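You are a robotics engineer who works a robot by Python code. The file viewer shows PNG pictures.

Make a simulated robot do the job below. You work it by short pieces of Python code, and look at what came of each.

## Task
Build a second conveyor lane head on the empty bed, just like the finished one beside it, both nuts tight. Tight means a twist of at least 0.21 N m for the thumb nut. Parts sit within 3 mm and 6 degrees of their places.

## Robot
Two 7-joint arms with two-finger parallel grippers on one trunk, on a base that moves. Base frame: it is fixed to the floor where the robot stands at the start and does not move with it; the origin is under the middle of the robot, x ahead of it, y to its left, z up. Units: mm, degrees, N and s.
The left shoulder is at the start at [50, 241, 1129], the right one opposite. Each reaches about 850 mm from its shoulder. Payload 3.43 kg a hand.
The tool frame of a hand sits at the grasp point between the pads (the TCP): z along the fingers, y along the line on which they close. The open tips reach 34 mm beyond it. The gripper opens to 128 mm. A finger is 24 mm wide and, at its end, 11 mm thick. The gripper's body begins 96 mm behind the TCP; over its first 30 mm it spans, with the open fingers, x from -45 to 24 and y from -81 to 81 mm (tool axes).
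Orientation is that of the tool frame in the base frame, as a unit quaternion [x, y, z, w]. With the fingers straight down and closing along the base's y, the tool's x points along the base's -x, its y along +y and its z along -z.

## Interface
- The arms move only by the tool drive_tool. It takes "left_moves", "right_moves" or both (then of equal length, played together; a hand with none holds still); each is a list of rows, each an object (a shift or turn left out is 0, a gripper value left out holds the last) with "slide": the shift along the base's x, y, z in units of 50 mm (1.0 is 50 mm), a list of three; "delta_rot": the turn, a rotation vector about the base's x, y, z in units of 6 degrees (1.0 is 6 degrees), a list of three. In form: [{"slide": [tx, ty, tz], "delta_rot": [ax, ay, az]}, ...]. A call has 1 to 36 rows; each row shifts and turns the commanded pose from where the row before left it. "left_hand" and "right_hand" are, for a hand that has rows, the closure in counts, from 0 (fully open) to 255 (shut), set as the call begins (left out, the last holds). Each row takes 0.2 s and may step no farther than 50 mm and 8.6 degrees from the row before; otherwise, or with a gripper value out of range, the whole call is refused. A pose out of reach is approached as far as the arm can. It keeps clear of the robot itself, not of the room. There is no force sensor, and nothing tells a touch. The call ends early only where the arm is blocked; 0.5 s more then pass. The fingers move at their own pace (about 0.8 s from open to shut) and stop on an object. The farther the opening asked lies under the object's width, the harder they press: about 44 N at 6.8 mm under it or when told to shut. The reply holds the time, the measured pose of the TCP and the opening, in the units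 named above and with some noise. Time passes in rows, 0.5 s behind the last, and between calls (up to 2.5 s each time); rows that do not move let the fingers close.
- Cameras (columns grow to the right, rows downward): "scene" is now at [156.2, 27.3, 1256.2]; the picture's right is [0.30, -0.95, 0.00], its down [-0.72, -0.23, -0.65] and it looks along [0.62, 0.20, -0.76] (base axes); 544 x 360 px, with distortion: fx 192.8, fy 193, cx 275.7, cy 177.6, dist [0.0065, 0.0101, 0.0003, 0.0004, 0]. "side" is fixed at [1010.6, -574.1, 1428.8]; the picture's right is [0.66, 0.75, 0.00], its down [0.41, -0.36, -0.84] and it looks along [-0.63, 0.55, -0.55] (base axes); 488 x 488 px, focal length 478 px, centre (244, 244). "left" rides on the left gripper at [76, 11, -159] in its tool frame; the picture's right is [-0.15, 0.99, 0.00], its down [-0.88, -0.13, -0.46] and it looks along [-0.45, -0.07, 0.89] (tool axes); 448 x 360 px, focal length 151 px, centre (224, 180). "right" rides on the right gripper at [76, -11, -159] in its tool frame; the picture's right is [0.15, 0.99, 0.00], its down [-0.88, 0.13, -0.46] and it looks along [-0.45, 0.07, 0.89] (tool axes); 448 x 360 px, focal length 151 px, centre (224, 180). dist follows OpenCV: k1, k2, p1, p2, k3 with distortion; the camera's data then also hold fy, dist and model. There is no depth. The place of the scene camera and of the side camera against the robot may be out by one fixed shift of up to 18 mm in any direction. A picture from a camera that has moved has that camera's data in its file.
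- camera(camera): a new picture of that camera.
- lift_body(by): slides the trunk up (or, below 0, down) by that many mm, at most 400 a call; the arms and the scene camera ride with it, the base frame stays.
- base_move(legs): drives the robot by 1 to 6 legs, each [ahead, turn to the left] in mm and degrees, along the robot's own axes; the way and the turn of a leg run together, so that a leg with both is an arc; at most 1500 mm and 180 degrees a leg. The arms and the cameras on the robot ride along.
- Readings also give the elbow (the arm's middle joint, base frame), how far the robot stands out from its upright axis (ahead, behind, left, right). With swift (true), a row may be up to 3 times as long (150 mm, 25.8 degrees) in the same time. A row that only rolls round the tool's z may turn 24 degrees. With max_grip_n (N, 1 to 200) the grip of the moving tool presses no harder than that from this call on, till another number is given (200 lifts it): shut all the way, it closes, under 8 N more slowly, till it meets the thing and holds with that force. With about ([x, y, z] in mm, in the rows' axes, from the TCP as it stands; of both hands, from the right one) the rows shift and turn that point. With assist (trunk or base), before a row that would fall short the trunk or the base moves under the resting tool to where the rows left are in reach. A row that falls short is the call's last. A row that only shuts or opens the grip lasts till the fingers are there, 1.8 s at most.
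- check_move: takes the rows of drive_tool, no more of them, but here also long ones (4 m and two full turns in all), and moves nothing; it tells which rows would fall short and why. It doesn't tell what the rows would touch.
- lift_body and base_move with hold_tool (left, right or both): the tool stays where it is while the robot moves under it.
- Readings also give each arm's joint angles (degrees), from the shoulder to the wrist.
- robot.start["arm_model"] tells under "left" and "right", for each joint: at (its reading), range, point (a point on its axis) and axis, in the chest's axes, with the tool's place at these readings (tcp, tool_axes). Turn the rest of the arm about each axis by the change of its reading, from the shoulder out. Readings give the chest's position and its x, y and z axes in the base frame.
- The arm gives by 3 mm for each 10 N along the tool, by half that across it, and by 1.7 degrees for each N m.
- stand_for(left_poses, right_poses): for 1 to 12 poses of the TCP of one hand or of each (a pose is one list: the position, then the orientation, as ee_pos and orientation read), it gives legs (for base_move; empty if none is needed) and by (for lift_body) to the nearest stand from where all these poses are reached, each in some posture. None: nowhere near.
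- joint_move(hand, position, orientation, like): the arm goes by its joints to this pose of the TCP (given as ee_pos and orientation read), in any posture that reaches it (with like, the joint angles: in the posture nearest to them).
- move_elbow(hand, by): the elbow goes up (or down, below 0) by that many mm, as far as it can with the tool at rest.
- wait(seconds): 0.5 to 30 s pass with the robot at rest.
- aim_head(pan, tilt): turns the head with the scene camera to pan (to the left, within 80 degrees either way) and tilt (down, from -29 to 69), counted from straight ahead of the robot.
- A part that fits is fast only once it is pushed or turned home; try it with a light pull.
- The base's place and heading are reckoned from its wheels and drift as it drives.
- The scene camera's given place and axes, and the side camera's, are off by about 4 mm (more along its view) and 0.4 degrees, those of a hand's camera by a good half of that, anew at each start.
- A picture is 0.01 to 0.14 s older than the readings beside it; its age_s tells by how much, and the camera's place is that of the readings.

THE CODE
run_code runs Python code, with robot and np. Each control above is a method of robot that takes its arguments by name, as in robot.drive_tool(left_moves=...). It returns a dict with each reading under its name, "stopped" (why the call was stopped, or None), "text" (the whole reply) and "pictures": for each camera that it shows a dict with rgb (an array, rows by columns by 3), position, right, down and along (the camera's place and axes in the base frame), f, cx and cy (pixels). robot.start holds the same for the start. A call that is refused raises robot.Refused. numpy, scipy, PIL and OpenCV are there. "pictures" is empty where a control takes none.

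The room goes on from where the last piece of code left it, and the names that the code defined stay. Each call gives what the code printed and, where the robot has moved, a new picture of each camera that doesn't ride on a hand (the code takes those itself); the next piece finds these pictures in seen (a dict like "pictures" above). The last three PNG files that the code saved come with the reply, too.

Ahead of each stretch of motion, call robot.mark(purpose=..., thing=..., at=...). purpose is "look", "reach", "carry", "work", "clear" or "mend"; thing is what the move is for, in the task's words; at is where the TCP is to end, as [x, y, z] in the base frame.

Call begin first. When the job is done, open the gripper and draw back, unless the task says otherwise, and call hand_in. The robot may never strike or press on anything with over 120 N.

Request:
begin()

```text
The code runs in /workdir/runs/start0.
time_s: 0.0
left_ee_pos: [422.4, 123.8, 1128.1]
left_orientation: [-0.001, 1.0, 0.001, -0.001]
left_opening: 127.8
left_joint angles: [110.0, 28.2, -73.1, 91.1, -70.0, 114.9, -109.9]
left_elbow: [312.3, 370.9, 1234.3]
right_ee_pos: [310.1, -206.4, 1153.2]
right_orientation: [0.0, 1.0, 0.0, -0.001]
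right_opening: 128.3
right_joint angles: [122.2, 48.6, -74.5, 113.0, -51.5, 115.2, -103.6]
right_elbow: [236.8, -462.1, 1247.6]
trunk travel left (down, up): [-300.0, 101.0]
robot x, y, heading: [-0.9, -0.2, -0.2]
stands out: [468.0, 280.0, 439.0, 527.0]
chest position: [0.7, 0.6, 1127.9]
chest axes: [[1.0, 0.0, 0.0], [0.0, 1.0, 0.0], [0.0, 0.0, 1.0]]
head pan, tilt: [17.6, 49.1]
at 0 s; pictures: scene, side
```

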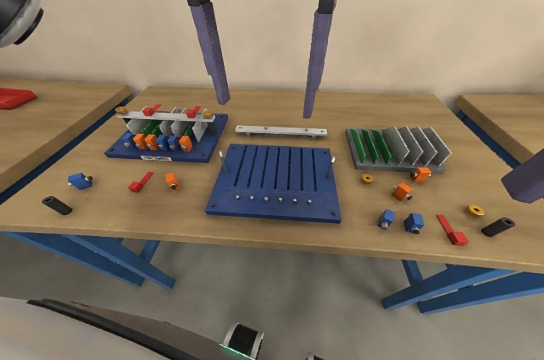

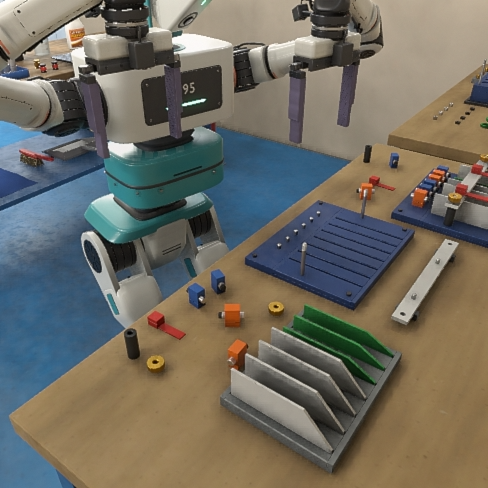

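```python
import numpy as np, cv2, json
from PIL import Image
print(robot.start.keys())
for k,v in robot.start.items():
    if k not in ('pictures',): print(k, v)
P=robot.start['pictures']
for k,v in P.items():
    print(k,{kk:vv for kk,vv in v.items() if kk!='rgb'})
def save(img,name,s=1,box=None):
    im=Image.fromarray(img)
    if box: im=im.crop(box)
    im=im.resize((int(im.width*s),int(im.height*s)),Image.LANCZOS)
    im.save(name)
save(P['scene']['rgb'],'a.png',3)
save(P['side']['rgb'],'b.png',3)
save(P['scene']['rgb'],'c.png',8,(90,90,240,200))
```

```text
dict_keys(['stopped', 'text', 'time_s', 'left_ee_pos', 'left_orientation', 'left_opening', 'left_joint angles', 'left_elbow', 'right_ee_pos', 'right_orientation', 'right_opening', 'right_joint angles', 'right_elbow', 'trunk travel left (down, up)', 'robot x, y, heading', 'stands out', 'chest position', 'chest axes', 'head pan, tilt', 'pictures', 'arm_model'])
stopped None
text time_s: 0.0
left_ee_pos: [422.4, 123.8, 1128.1]
left_orientation: [-0.001, 1.0, 0.001, -0.001]
left_opening: 127.8
left_joint angles: [110.0, 28.2, -73.1, 91.1, -70.0, 114.9, -109.9]
left_elbow: [312.3, 370.9, 1234.3]
right_ee_pos: [310.1, -206.4, 1153.2]
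right_orientation: [0.0, 1.0, 0.0, -0.001]
right_opening: 128.3
right_joint angles: [122.2, 48.6, -74.5, 113.0, -51.5, 115.2, -103.6]
right_elbow: [236.8, -462.1, 1247.6]
trunk travel left (down, up): [-300.0, 101.0]
robot x, y, heading: [-0.9, -0.2, -0.2]
stands out: [468.0, 280.0, 439.0, 527.0]
chest position: [0.7, 0.6, 1127.9]
chest axes: [[1.0, 0.0, 0.0], [0.0, 1.0, 0.0], [0.0, 0.0, 1.0]]
head pan, tilt: [17.6, 49.1]
time_s 0.0
left_ee_pos [422.4, 123.8, 1128.1]
left_orientation [-0.001, 1.0, 0.001, -0.001]
left_opening 127.8
left_joint angles [110.0, 28.2, -73.1, 91.1, -70.0, 114.9, -109.9]
left_elbow [312.3, 370.9, 1234.3]
right_ee_pos [310.1, -206.4, 1153.2]
right_orientation [0.0, 1.0, 0.0, -0.001]
right_opening 128.3
right_joint angles [122.2, 48.6, -74.5, 113.0, -51.5, 115.2, -103.6]
right_elbow [236.8, -462.1, 1247.6]
trunk travel left (down, up) [-300.0, 101.0]
robot x, y, heading [-0.9, -0.2, -0.2]
stands out [468.0, 280.0, 439.0, 527.0]
chest position [0.7, 0.6, 1127.9]
chest axes [[1.0, 0.0, 0.0], [0.0, 1.0, 0.0], [0.0, 0.0, 1.0]]
head pan, tilt [17.6, 49.1]
arm_model {'left': {'at': [110.03, 28.19, -73.12, 91.09, -70.01, 114.93, -109.9], 'range': [[-66.0, 170.0], [-23.0, 147.0], [-147.0, 147.0], [2.0, 144.0], [-164.0, 164.0], [-115.0, 115.0], [-172.0, 172.0]], 'point': [[50.0, 176.7, 0.0], [50.0, 241.1, 0.0], [127.0, 285.1, 28.1], [313.2, 370.7, 102.1], [359.6, 298.1, 148.8], [422.7, 124.2, 234.9], [422.7, 124.2, 179.9]], 'axis': [[0.0, -1.0, 0.0], [-0.3425, 0.0, 0.9395], [-0.8281, -0.4724, -0.3018], [0.4566, -0.256, -0.852], [-0.3095, 0.8522, -0.4219], [0.9399, 0.3413, -0.0001], [-0.0001, 0.0004, 1.0]], 'slides': [False, False, False, False, False, False, False], 'tcp': [422.8, 124.1, -1.1], 'tool_axes': [[-1.0, -0.0011, -0.0001], [-0.0011, 1.0, -0.0004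], [0.0001, -0.0004, -1.0]]}, 'right': {'at': [122.21, 48.63, -74.48, 113.03, -51.48, 115.16, -103.61], 'range': [[-66.0, 170.0], [-23.0, 147.0], [-147.0, 147.0], [2.0, 144.0], [-164.0, 164.0], [-115.0, 115.0], [-172.0, 172.0]], 'point': [[50.0, -176.8, 0.0], [50.0, -241.2, 0.0], [102.0, -310.9, 32.8], [232.7, -461.1, 121.5], [267.1, -385.4, 173.6], [310.6, -206.0, 260.3], [310.6, -206.0, 205.3]], 'axis': [[0.0, -1.0, 0.0], [0.5331, 0.0, -0.8461], [0.5592, -0.7504, 0.3523], [-0.6836, -0.1769, 0.7081], [0.213, 0.8797, 0.4253], [-0.9719, 0.2353, 0.0], [0.0, 0.0001, -1.0]], 'slides': [False, False, False, False, False, False, False], 'tcp': [310.6, -206.0, 24.3], 'tool_axes': [[-1.0, 0.0, 0.0], [0.0, 1.0, 0.0001], [0.0, 0.0001, -1.0]]}}
scene {'position': array([ 156.2,   27.3, 1256.2]), 'right': array([ 0.3025, -0.9532,  0.    ]), 'down': array([-0.7208, -0.2287, -0.6543]), 'along': array([ 0.6237,  0.1979, -0.7562]), 'f': 192.8, 'cx': 275.7, 'cy': 177.6, 'fy': 193.0, 'dist': array([0.0065, 0.0101, 0.0003, 0.0004, 0.    ]), 'model': 'radial', 'age_s': 0.034}
right {'position': array([ 234.3, -217.7, 1312.1]), 'right': array([-1.459e-01,  9.893e-01, -3.000e-04]), 'down': array([0.8802, 0.13  , 0.4563]), 'along': array([ 0.4515,  0.0663, -0.8898]), 'f': 151.3, 'cx': 224.0, 'cy': 180.0, 'age_s': 0.042}
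left {'position': array([ 347. ,  135. , 1287.1]), 'right': array([ 0.145 ,  0.9894, -0.002 ]), 'down': array([ 0.8804, -0.1282,  0.4564]), 'along': array([ 0.4513, -0.0679, -0.8898]), 'f': 151.3, 'cx': 224.0, 'cy': 180.0, 'age_s': 0.039}
side {'position': array([1010.6, -574.1, 1428.8]), 'right': array([0.656 , 0.7547, 0.    ]), 'down': array([ 0.4136, -0.3595, -0.8365]), 'along': array([-0.6313,  0.5488, -0.548 ]), 'f': 478.4, 'cx': 244.0, 'cy': 244.0, 'age_s': 0.046}
at 0 s; pictures: a.png, b.png, c.png
```

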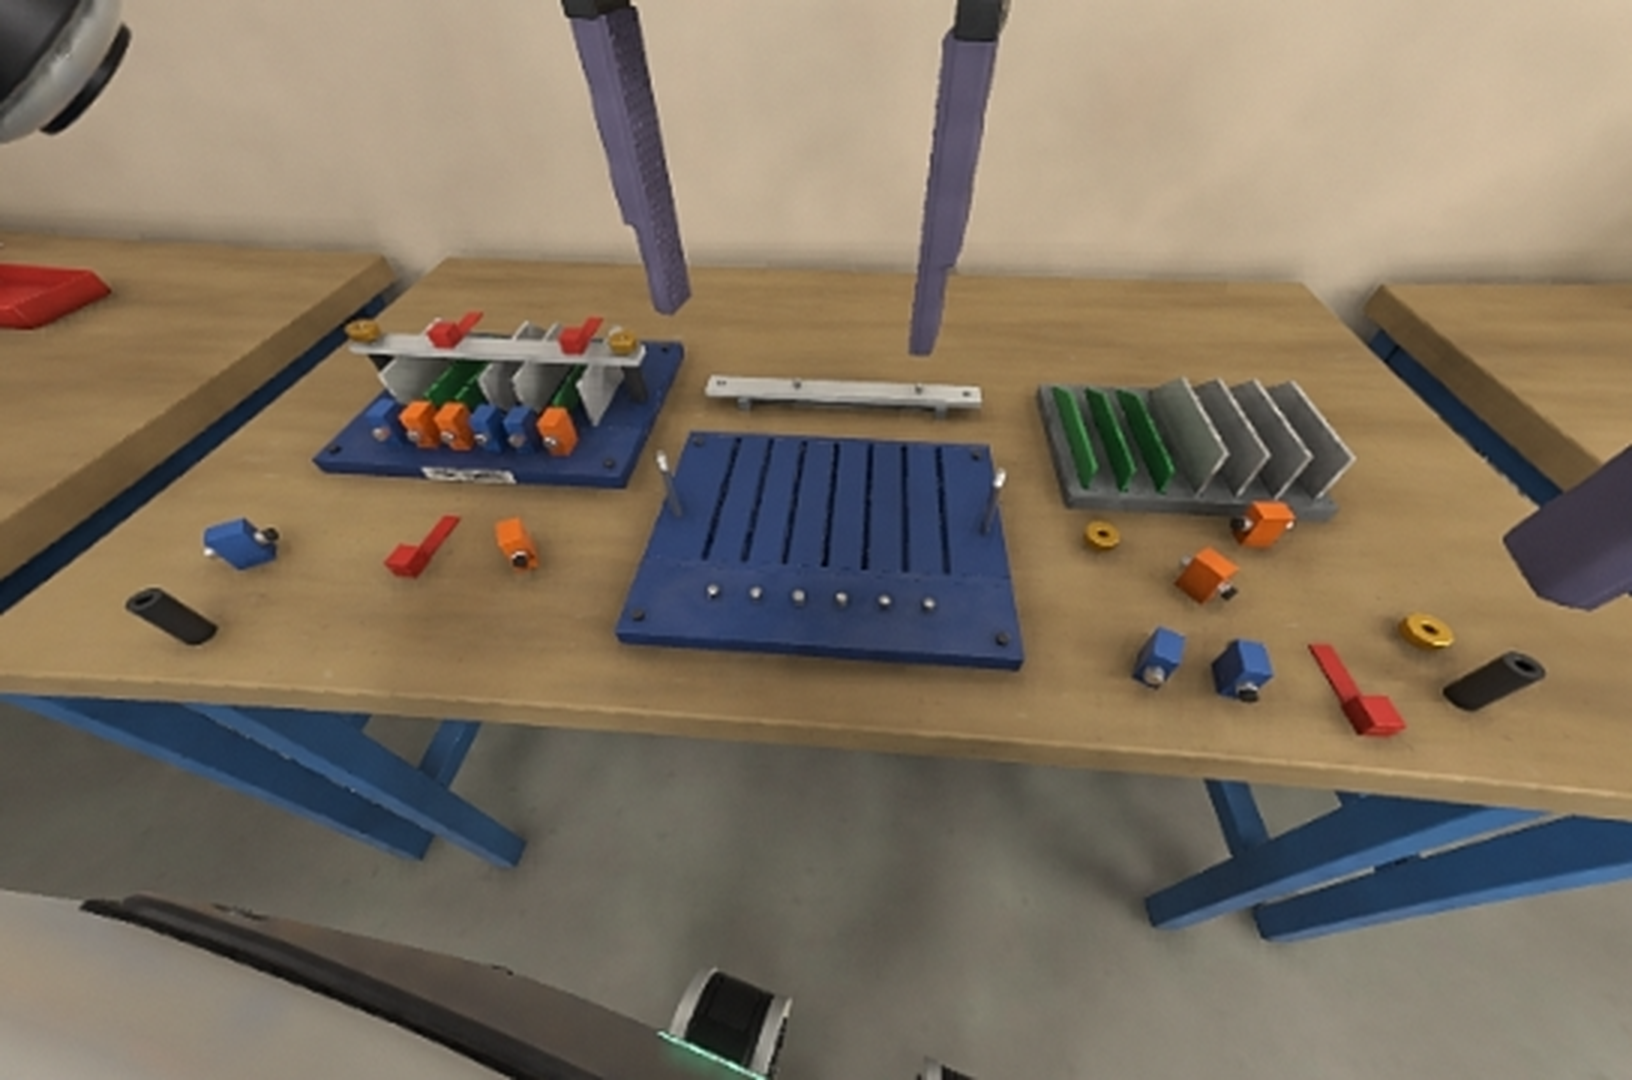

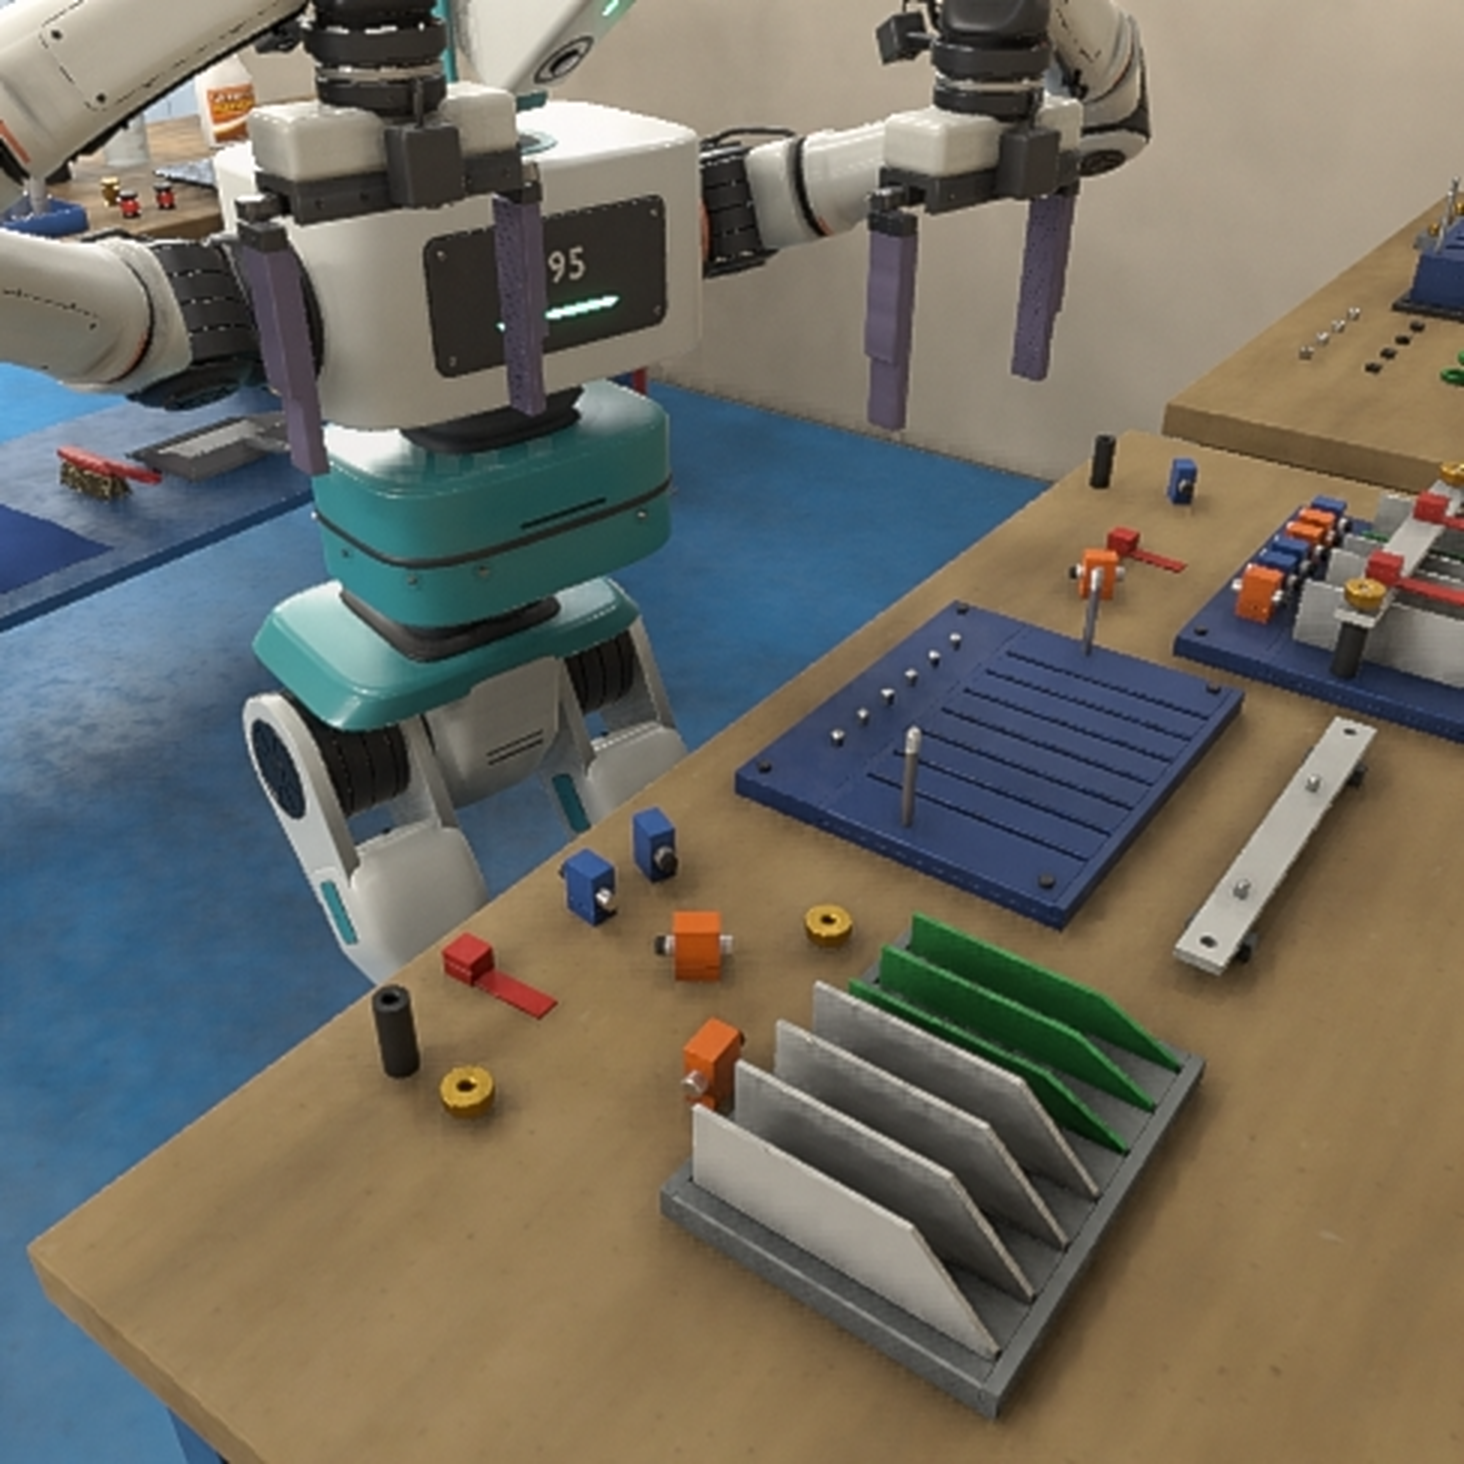

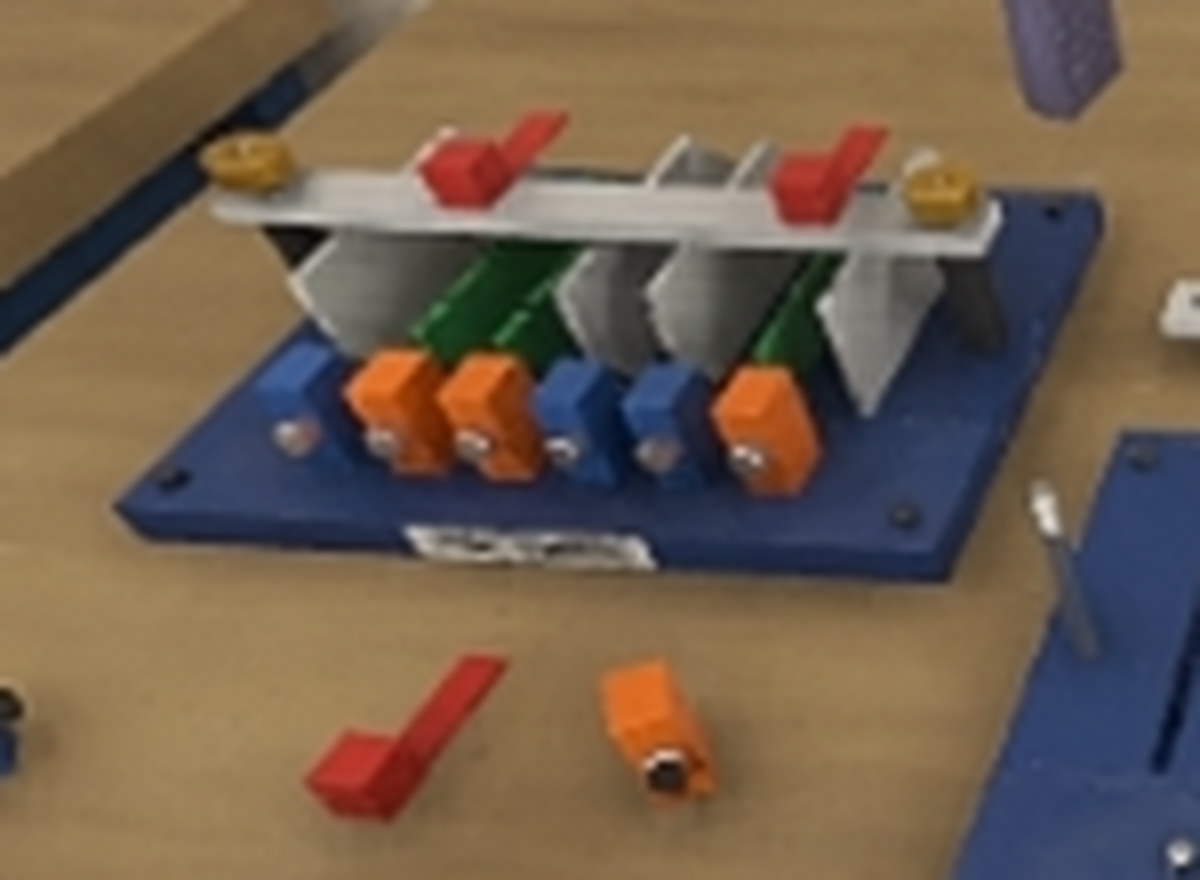

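```python
save(P['left']['rgb'],'a.png',3.5)
save(P['right']['rgb'],'b.png',3.5)
save(P['side']['rgb'],'c.png',8,(340,130,488,270))
```

```text
at 0 s; pictures: a.png, b.png, c.png
```

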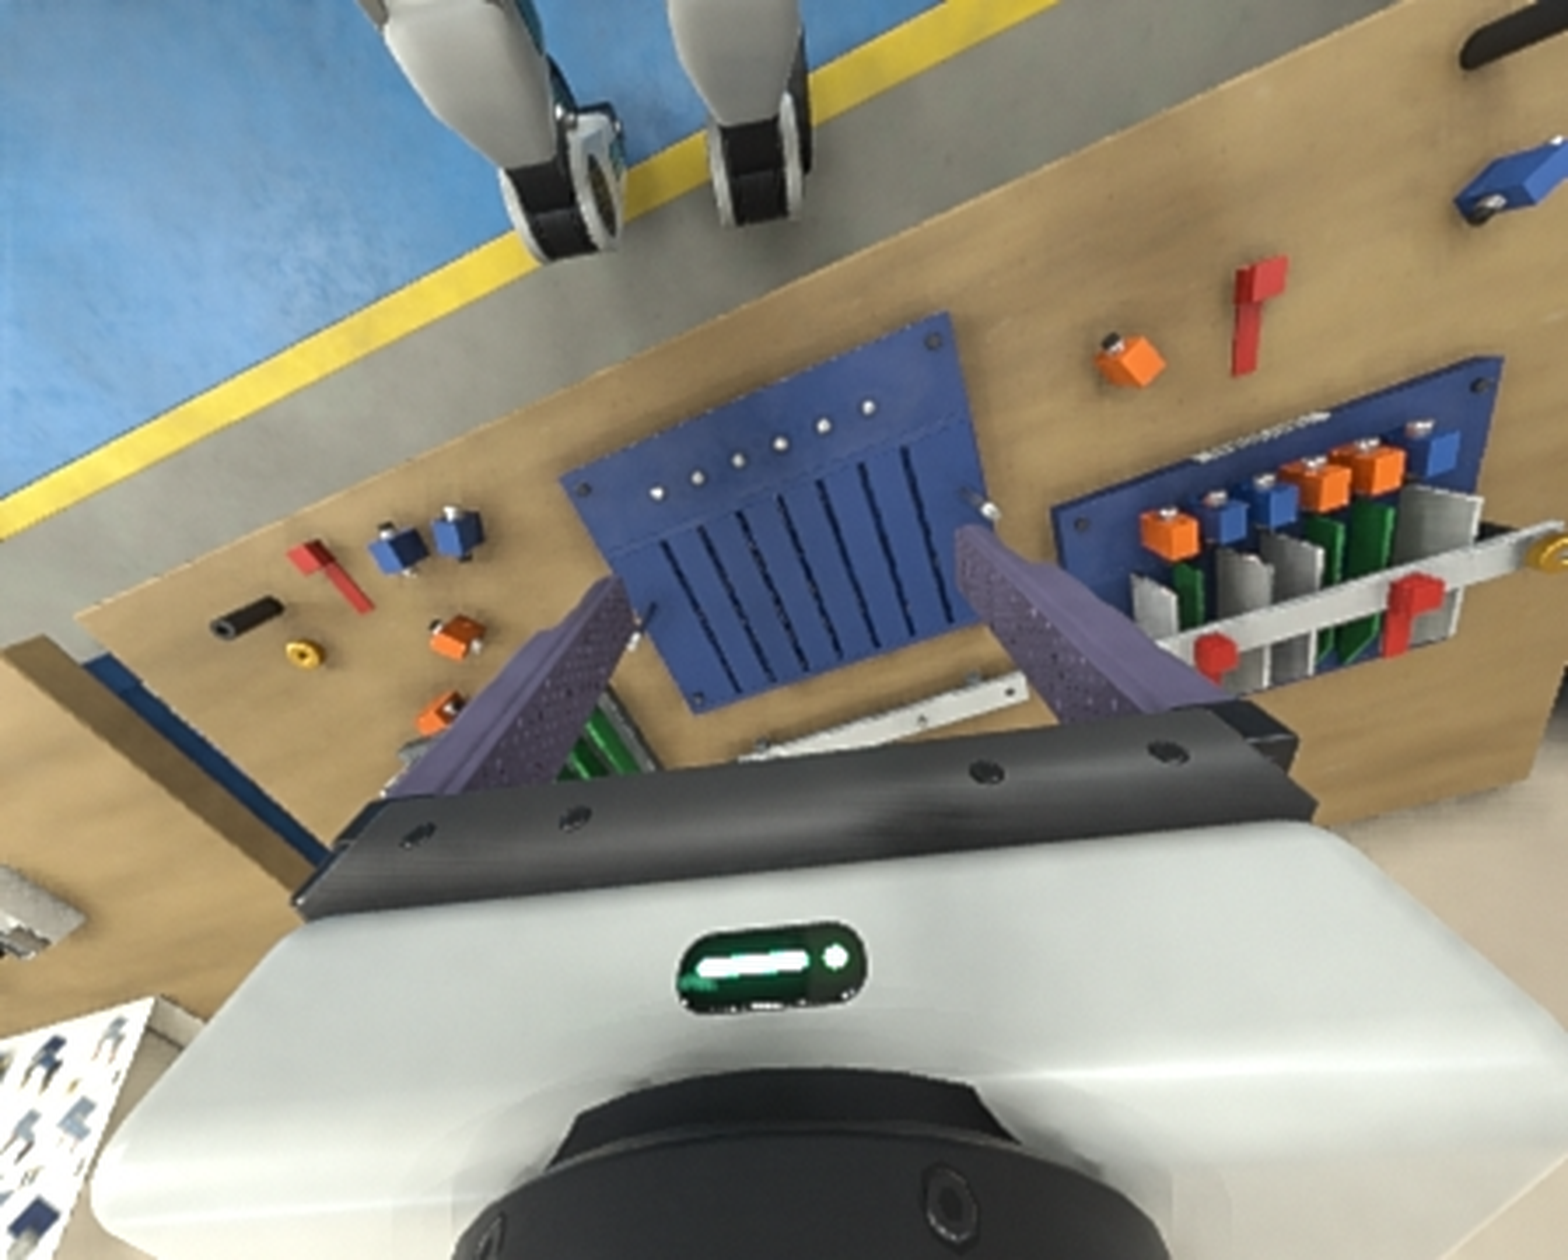

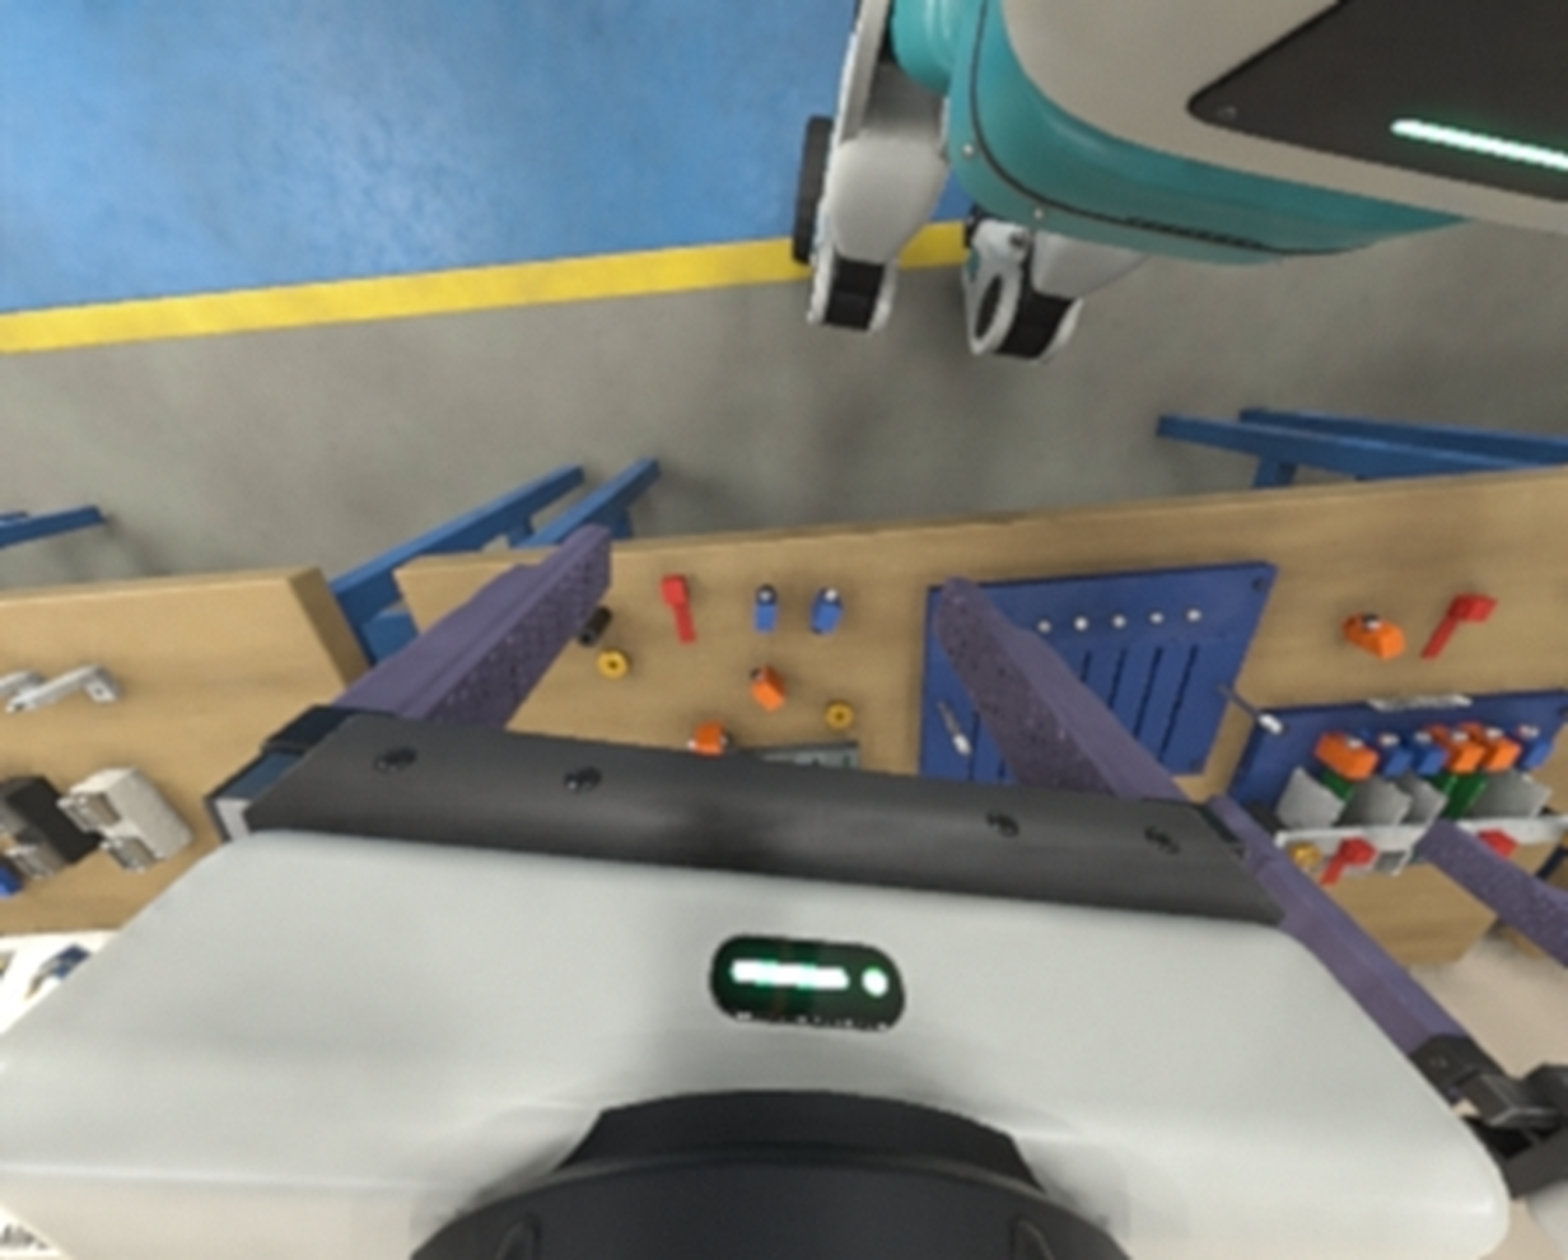

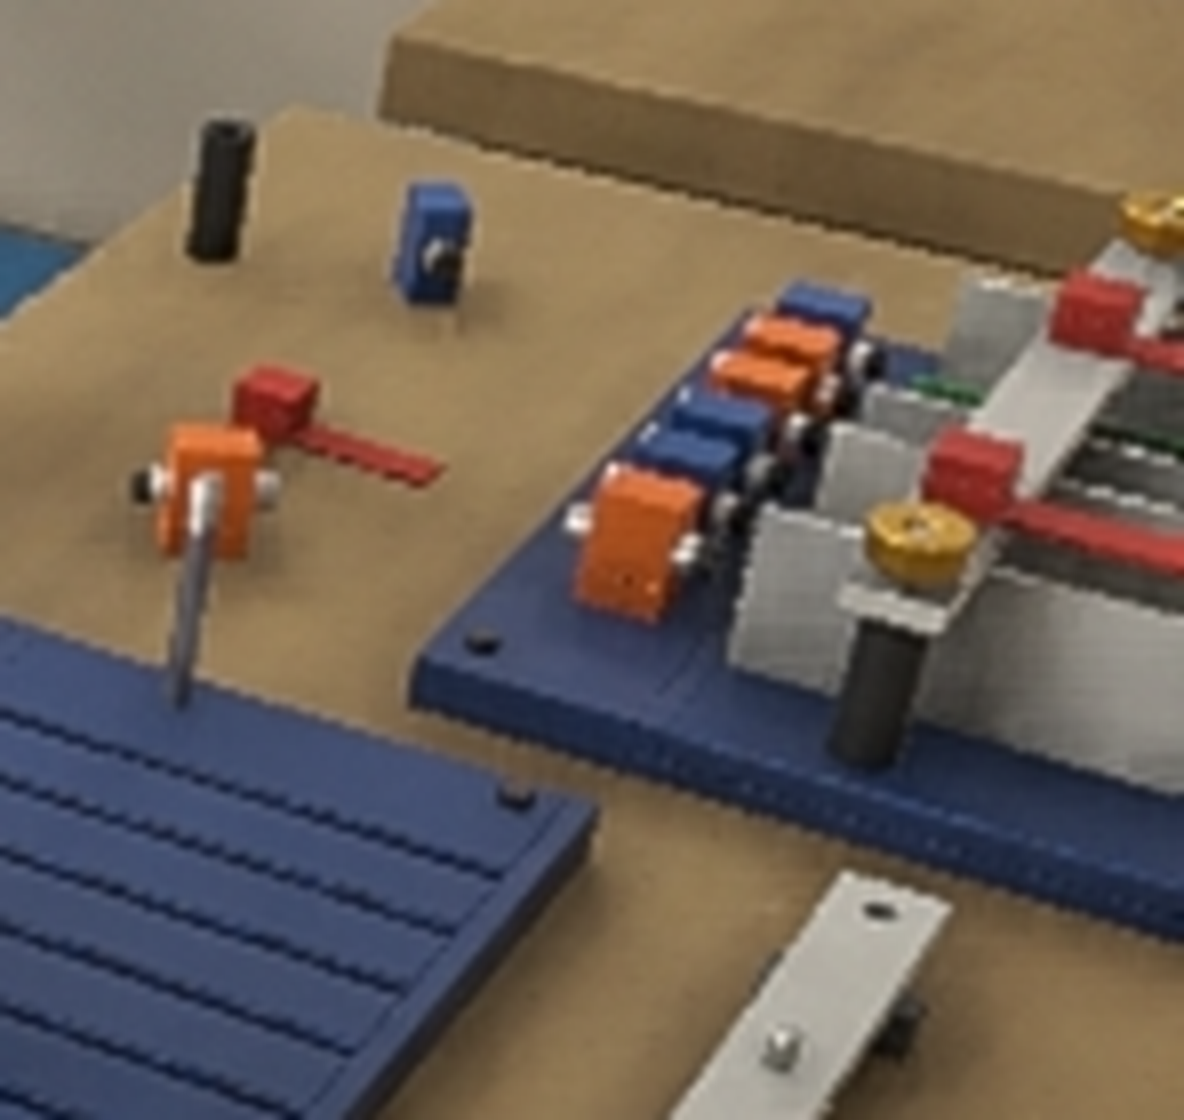

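```python
import time, pickle
from scipy.spatial.transform import Rotation as Rot
from scipy.optimize import least_squares
r=robot.camera(camera='left')
print(r.keys()); print(r['pictures'].keys())
def grab(cam,n=6):
    L=[robot.camera(camera=cam) for i in range(n)]
    ps=[x['pictures'][cam] for x in L]
    o=dict(ps[0]); o['rgb']=np.mean([p['rgb'].astype(float) for p in ps],0).round().astype(np.uint8)
    for k in ('position','right','down','along'):
        o[k]=np.mean([p[k] for p in ps],0)
    o['sd']=np.std([p['position'] for p in ps],0)
    o['name']=cam
    o['reads']=[{k:v for k,v in x.items() if k not in('pictures','text')} for x in L]
    return o
t=time.time()
V0={c:grab(c,8) for c in ('scene','side','left','right')}
print(time.time()-t)
for c,v in V0.items(): print(c,v['position'],v['sd'],v['right'],v['down'],v['along'],v['f'])
print(V0['left']['reads'][:2])
save(V0['scene']['rgb'],'a.png',7,(195,110,350,230))
save(V0['side']['rgb'],'b.png',7,(235,180,470,335))
save(V0['left']['rgb'],'c.png',7,(150,80,310,225))
```

```text
dict_keys(['stopped', 'text', 'taken', 'pictures'])
dict_keys(['left'])
13.84066653251648
scene [ 156.2   27.3 1256.2] [2.84217094e-14 3.55271368e-15 0.00000000e+00] [ 0.3025 -0.9532  0.    ] [-0.7208 -0.2287 -0.6543] [ 0.6237  0.1979 -0.7562] 192.8
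side [1010.6 -574.1 1428.8] [1.13686838e-13 0.00000000e+00 2.27373675e-13] [0.656  0.7547 0.    ] [ 0.4136 -0.3595 -0.8365] [-0.6313  0.5488 -0.548 ] 478.4
left [ 347.   135.  1287.1] [0.00000000e+00 0.00000000e+00 2.27373675e-13] [ 0.145   0.9894 -0.002 ] [ 0.8804 -0.1282  0.4564] [ 0.4513 -0.0679 -0.8898] 151.3
right [ 234.3 -217.7 1312.1] [2.84217094e-14 2.84217094e-14 2.27373675e-13] [-1.459e-01  9.893e-01 -3.000e-04] [0.8802 0.13   0.4563] [ 0.4515  0.0663 -0.8898] 151.3
[{'stopped': None, 'taken': ''}, {'stopped': None, 'taken': ''}]
at 0 s; pictures: a.png, b.png, c.png
```

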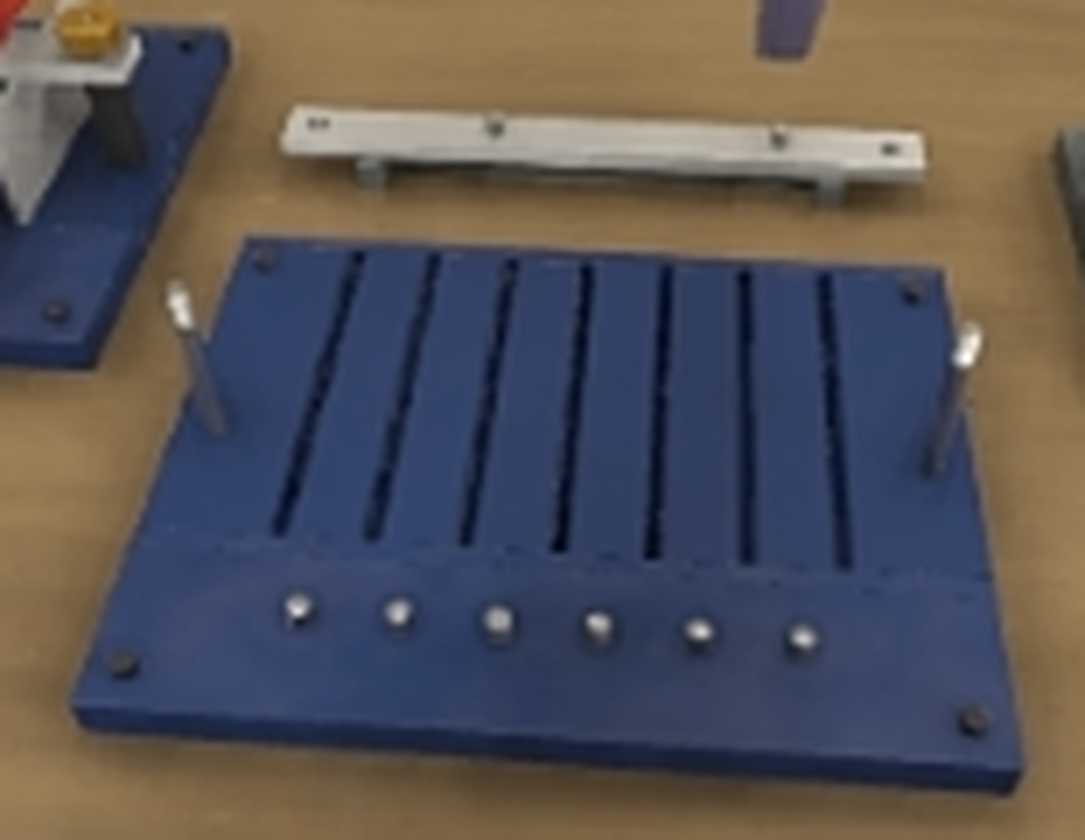

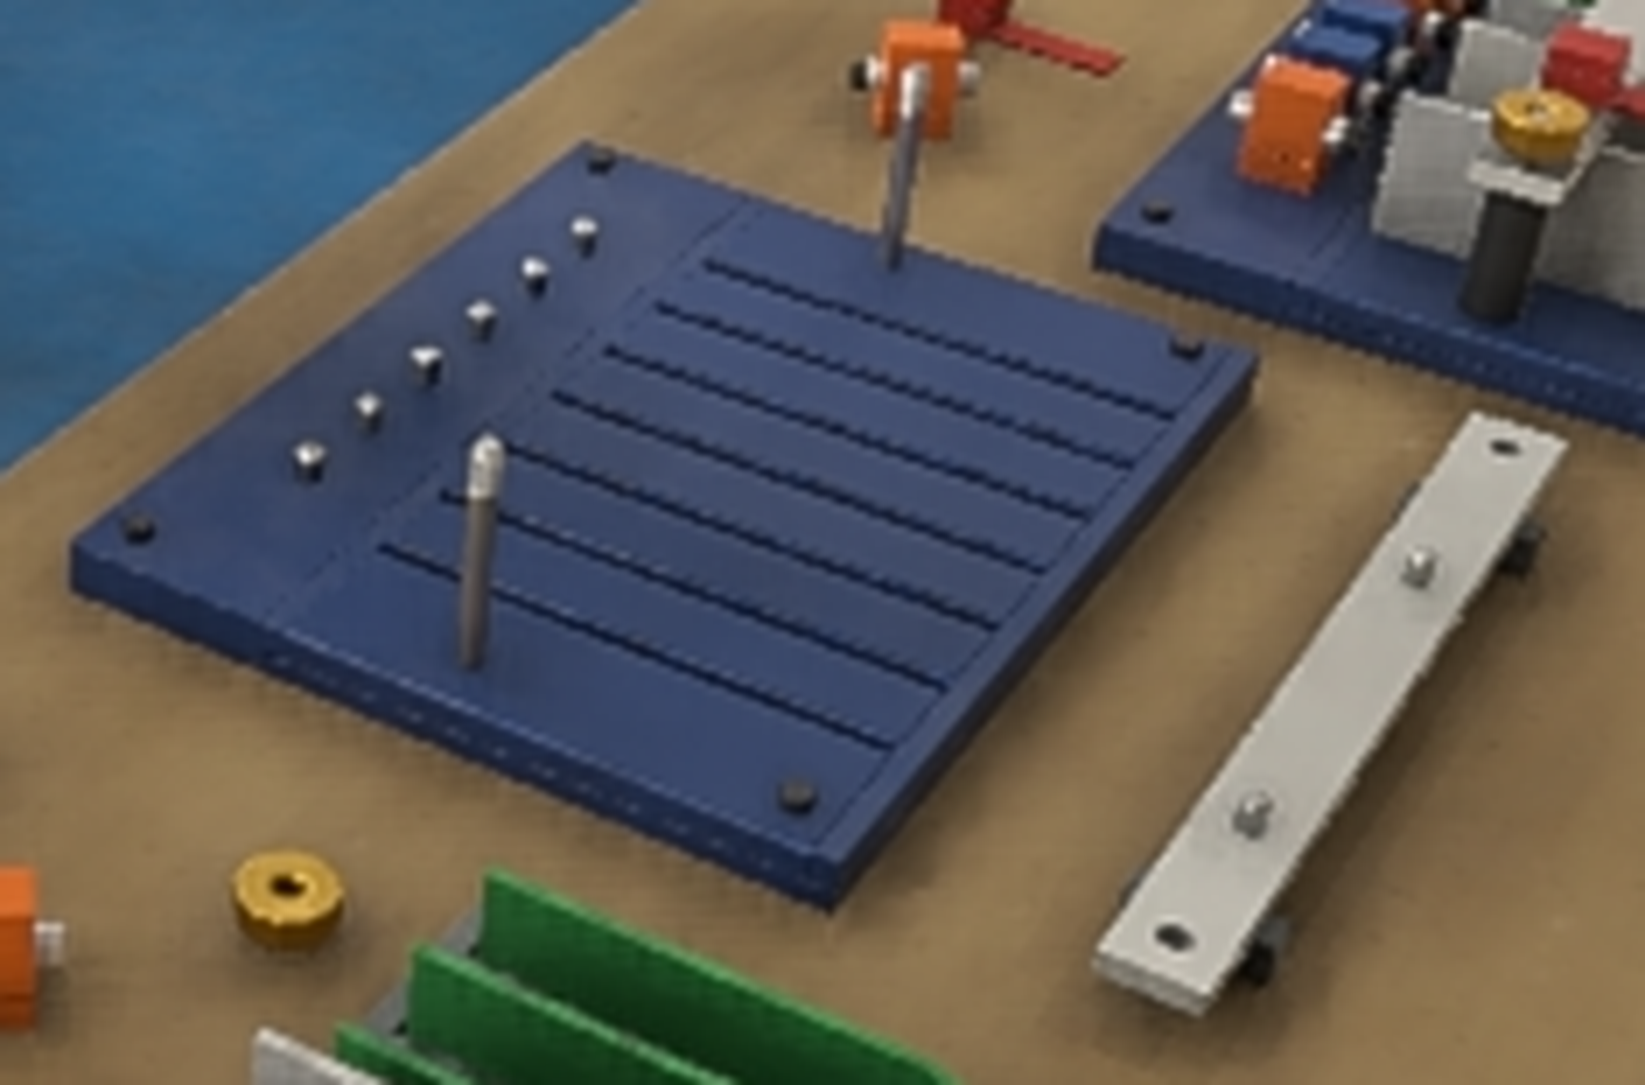

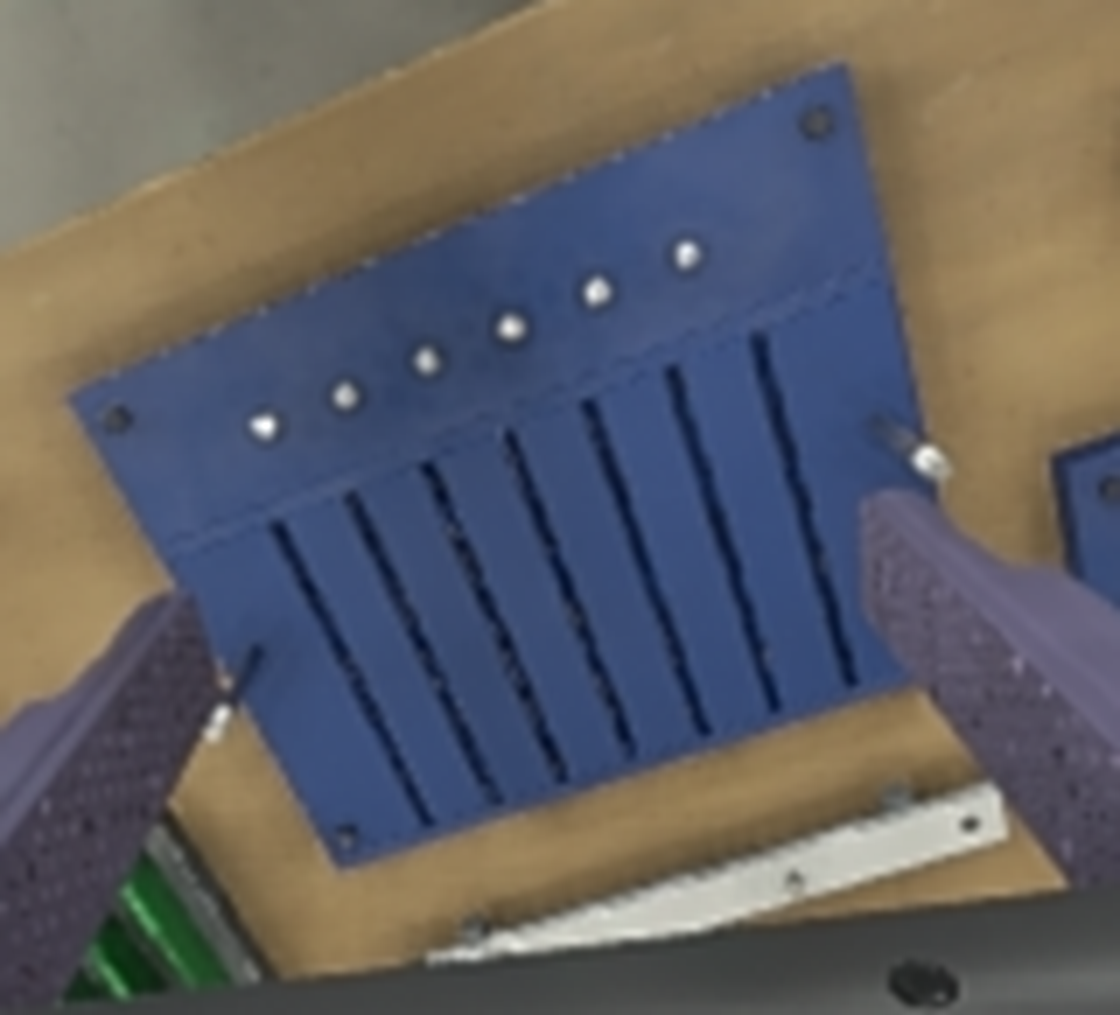

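```python
save(V0['right']['rgb'],'a.png',7,(155,150,375,235))
save(V0['scene']['rgb'],'b.png',8,(335,115,530,255))
save(V0['side']['rgb'],'c.png',7,(110,255,300,400))
```

```text
at 0 s; pictures: a.png, b.png, c.png
```

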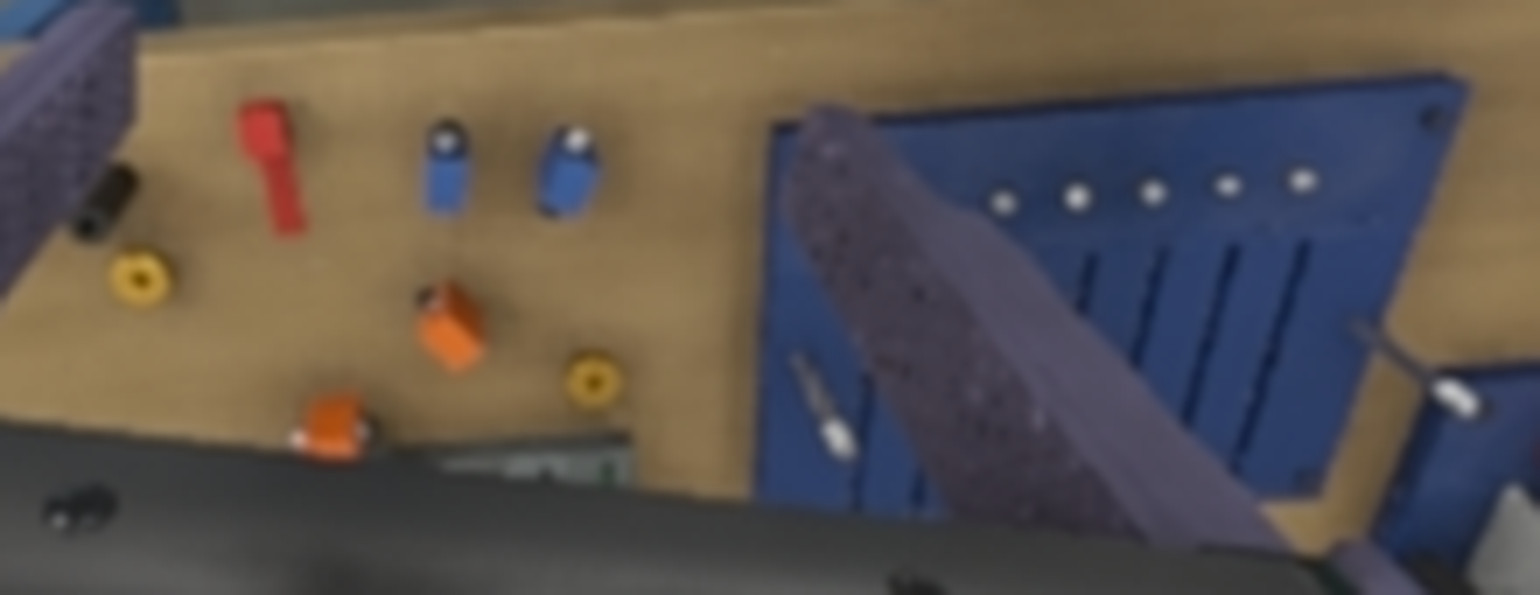

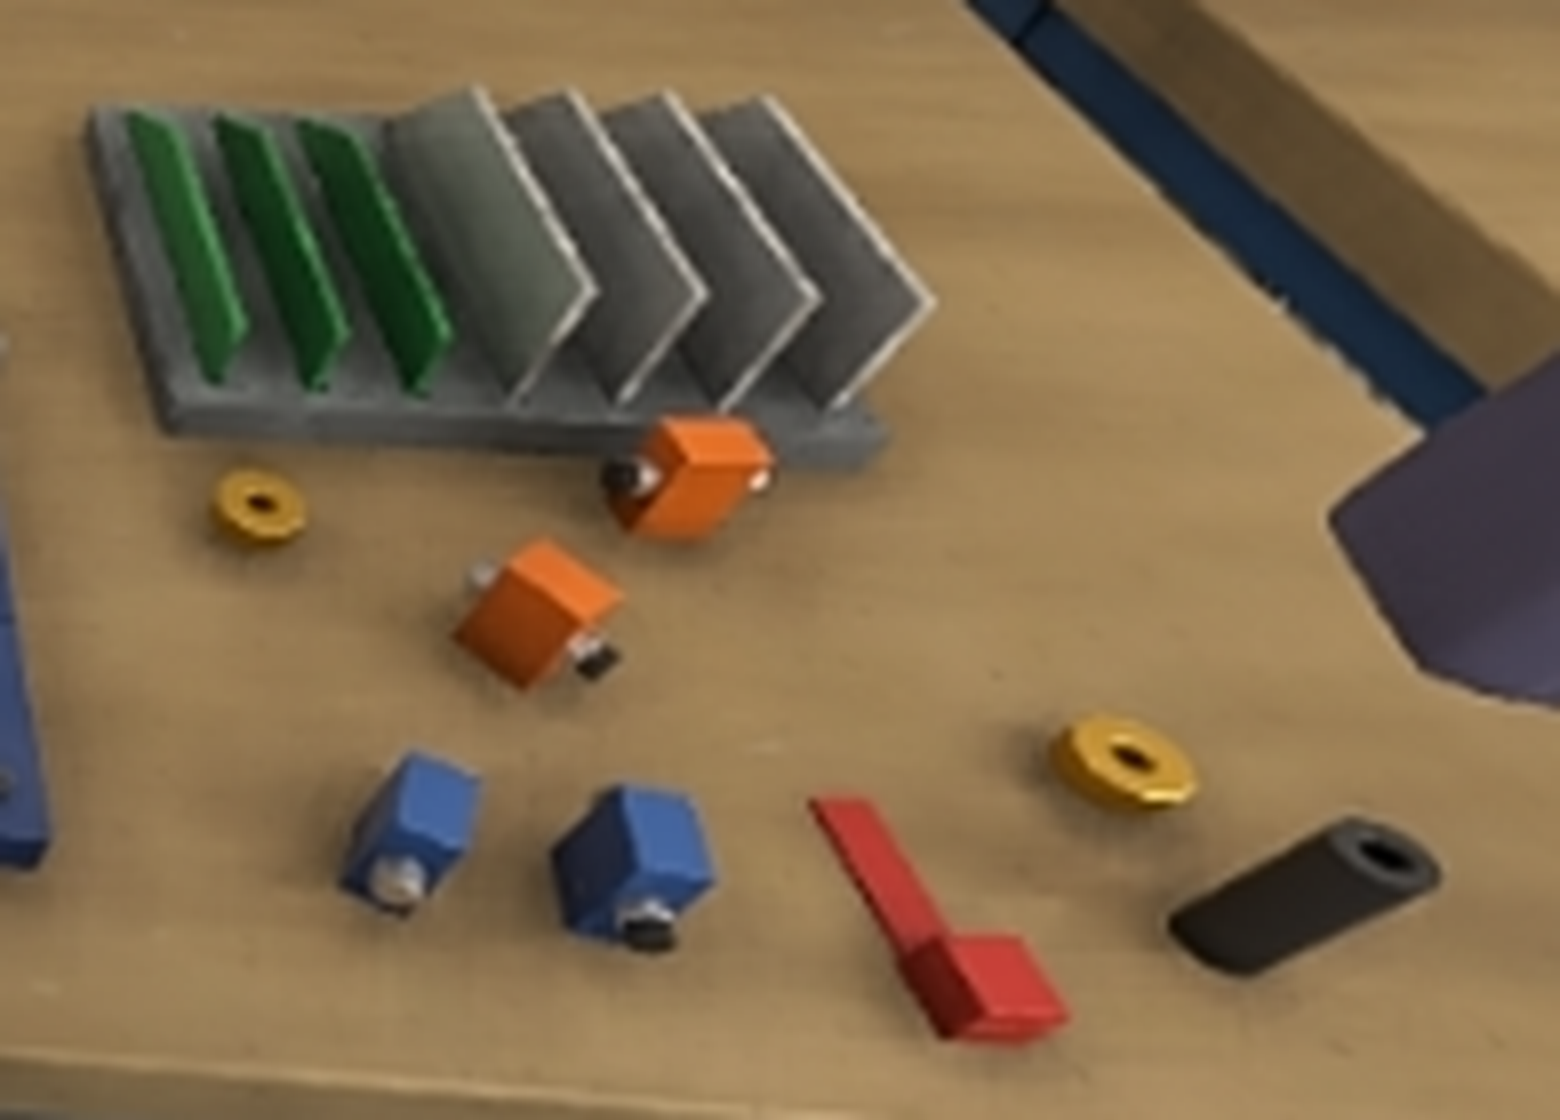

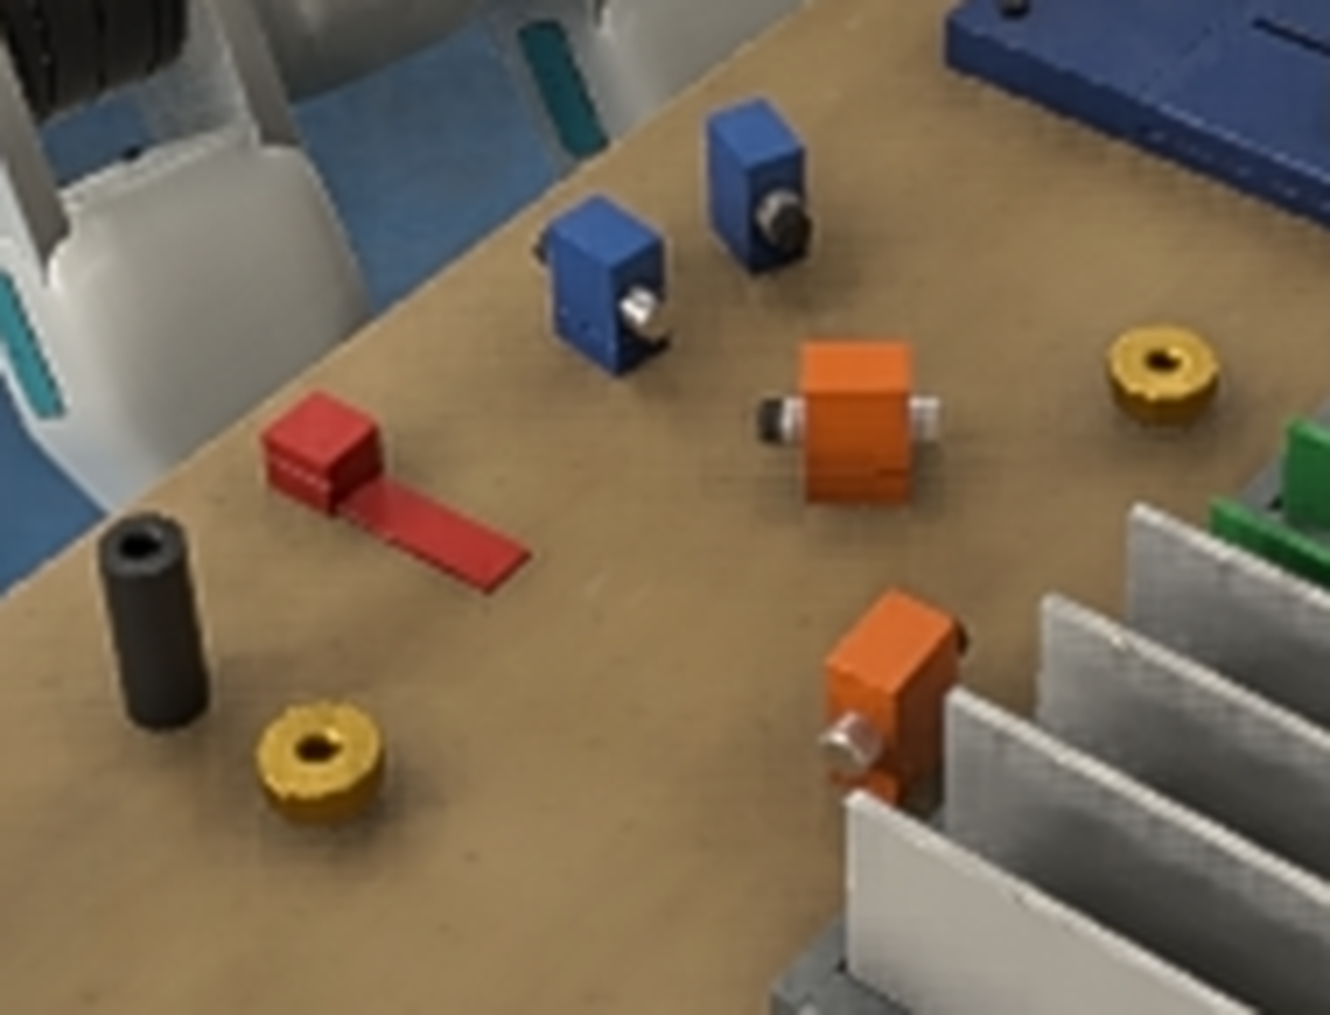

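```python
save(V0['left']['rgb'],'a.png',9,(290,60,448,205))
save(V0['scene']['rgb'],'b.png',8,(30,95,235,225))
save(V0['side']['rgb'],'c.png',7,(210,295,410,480))
```

```text
at 0 s; pictures: a.png, b.png, c.png
```

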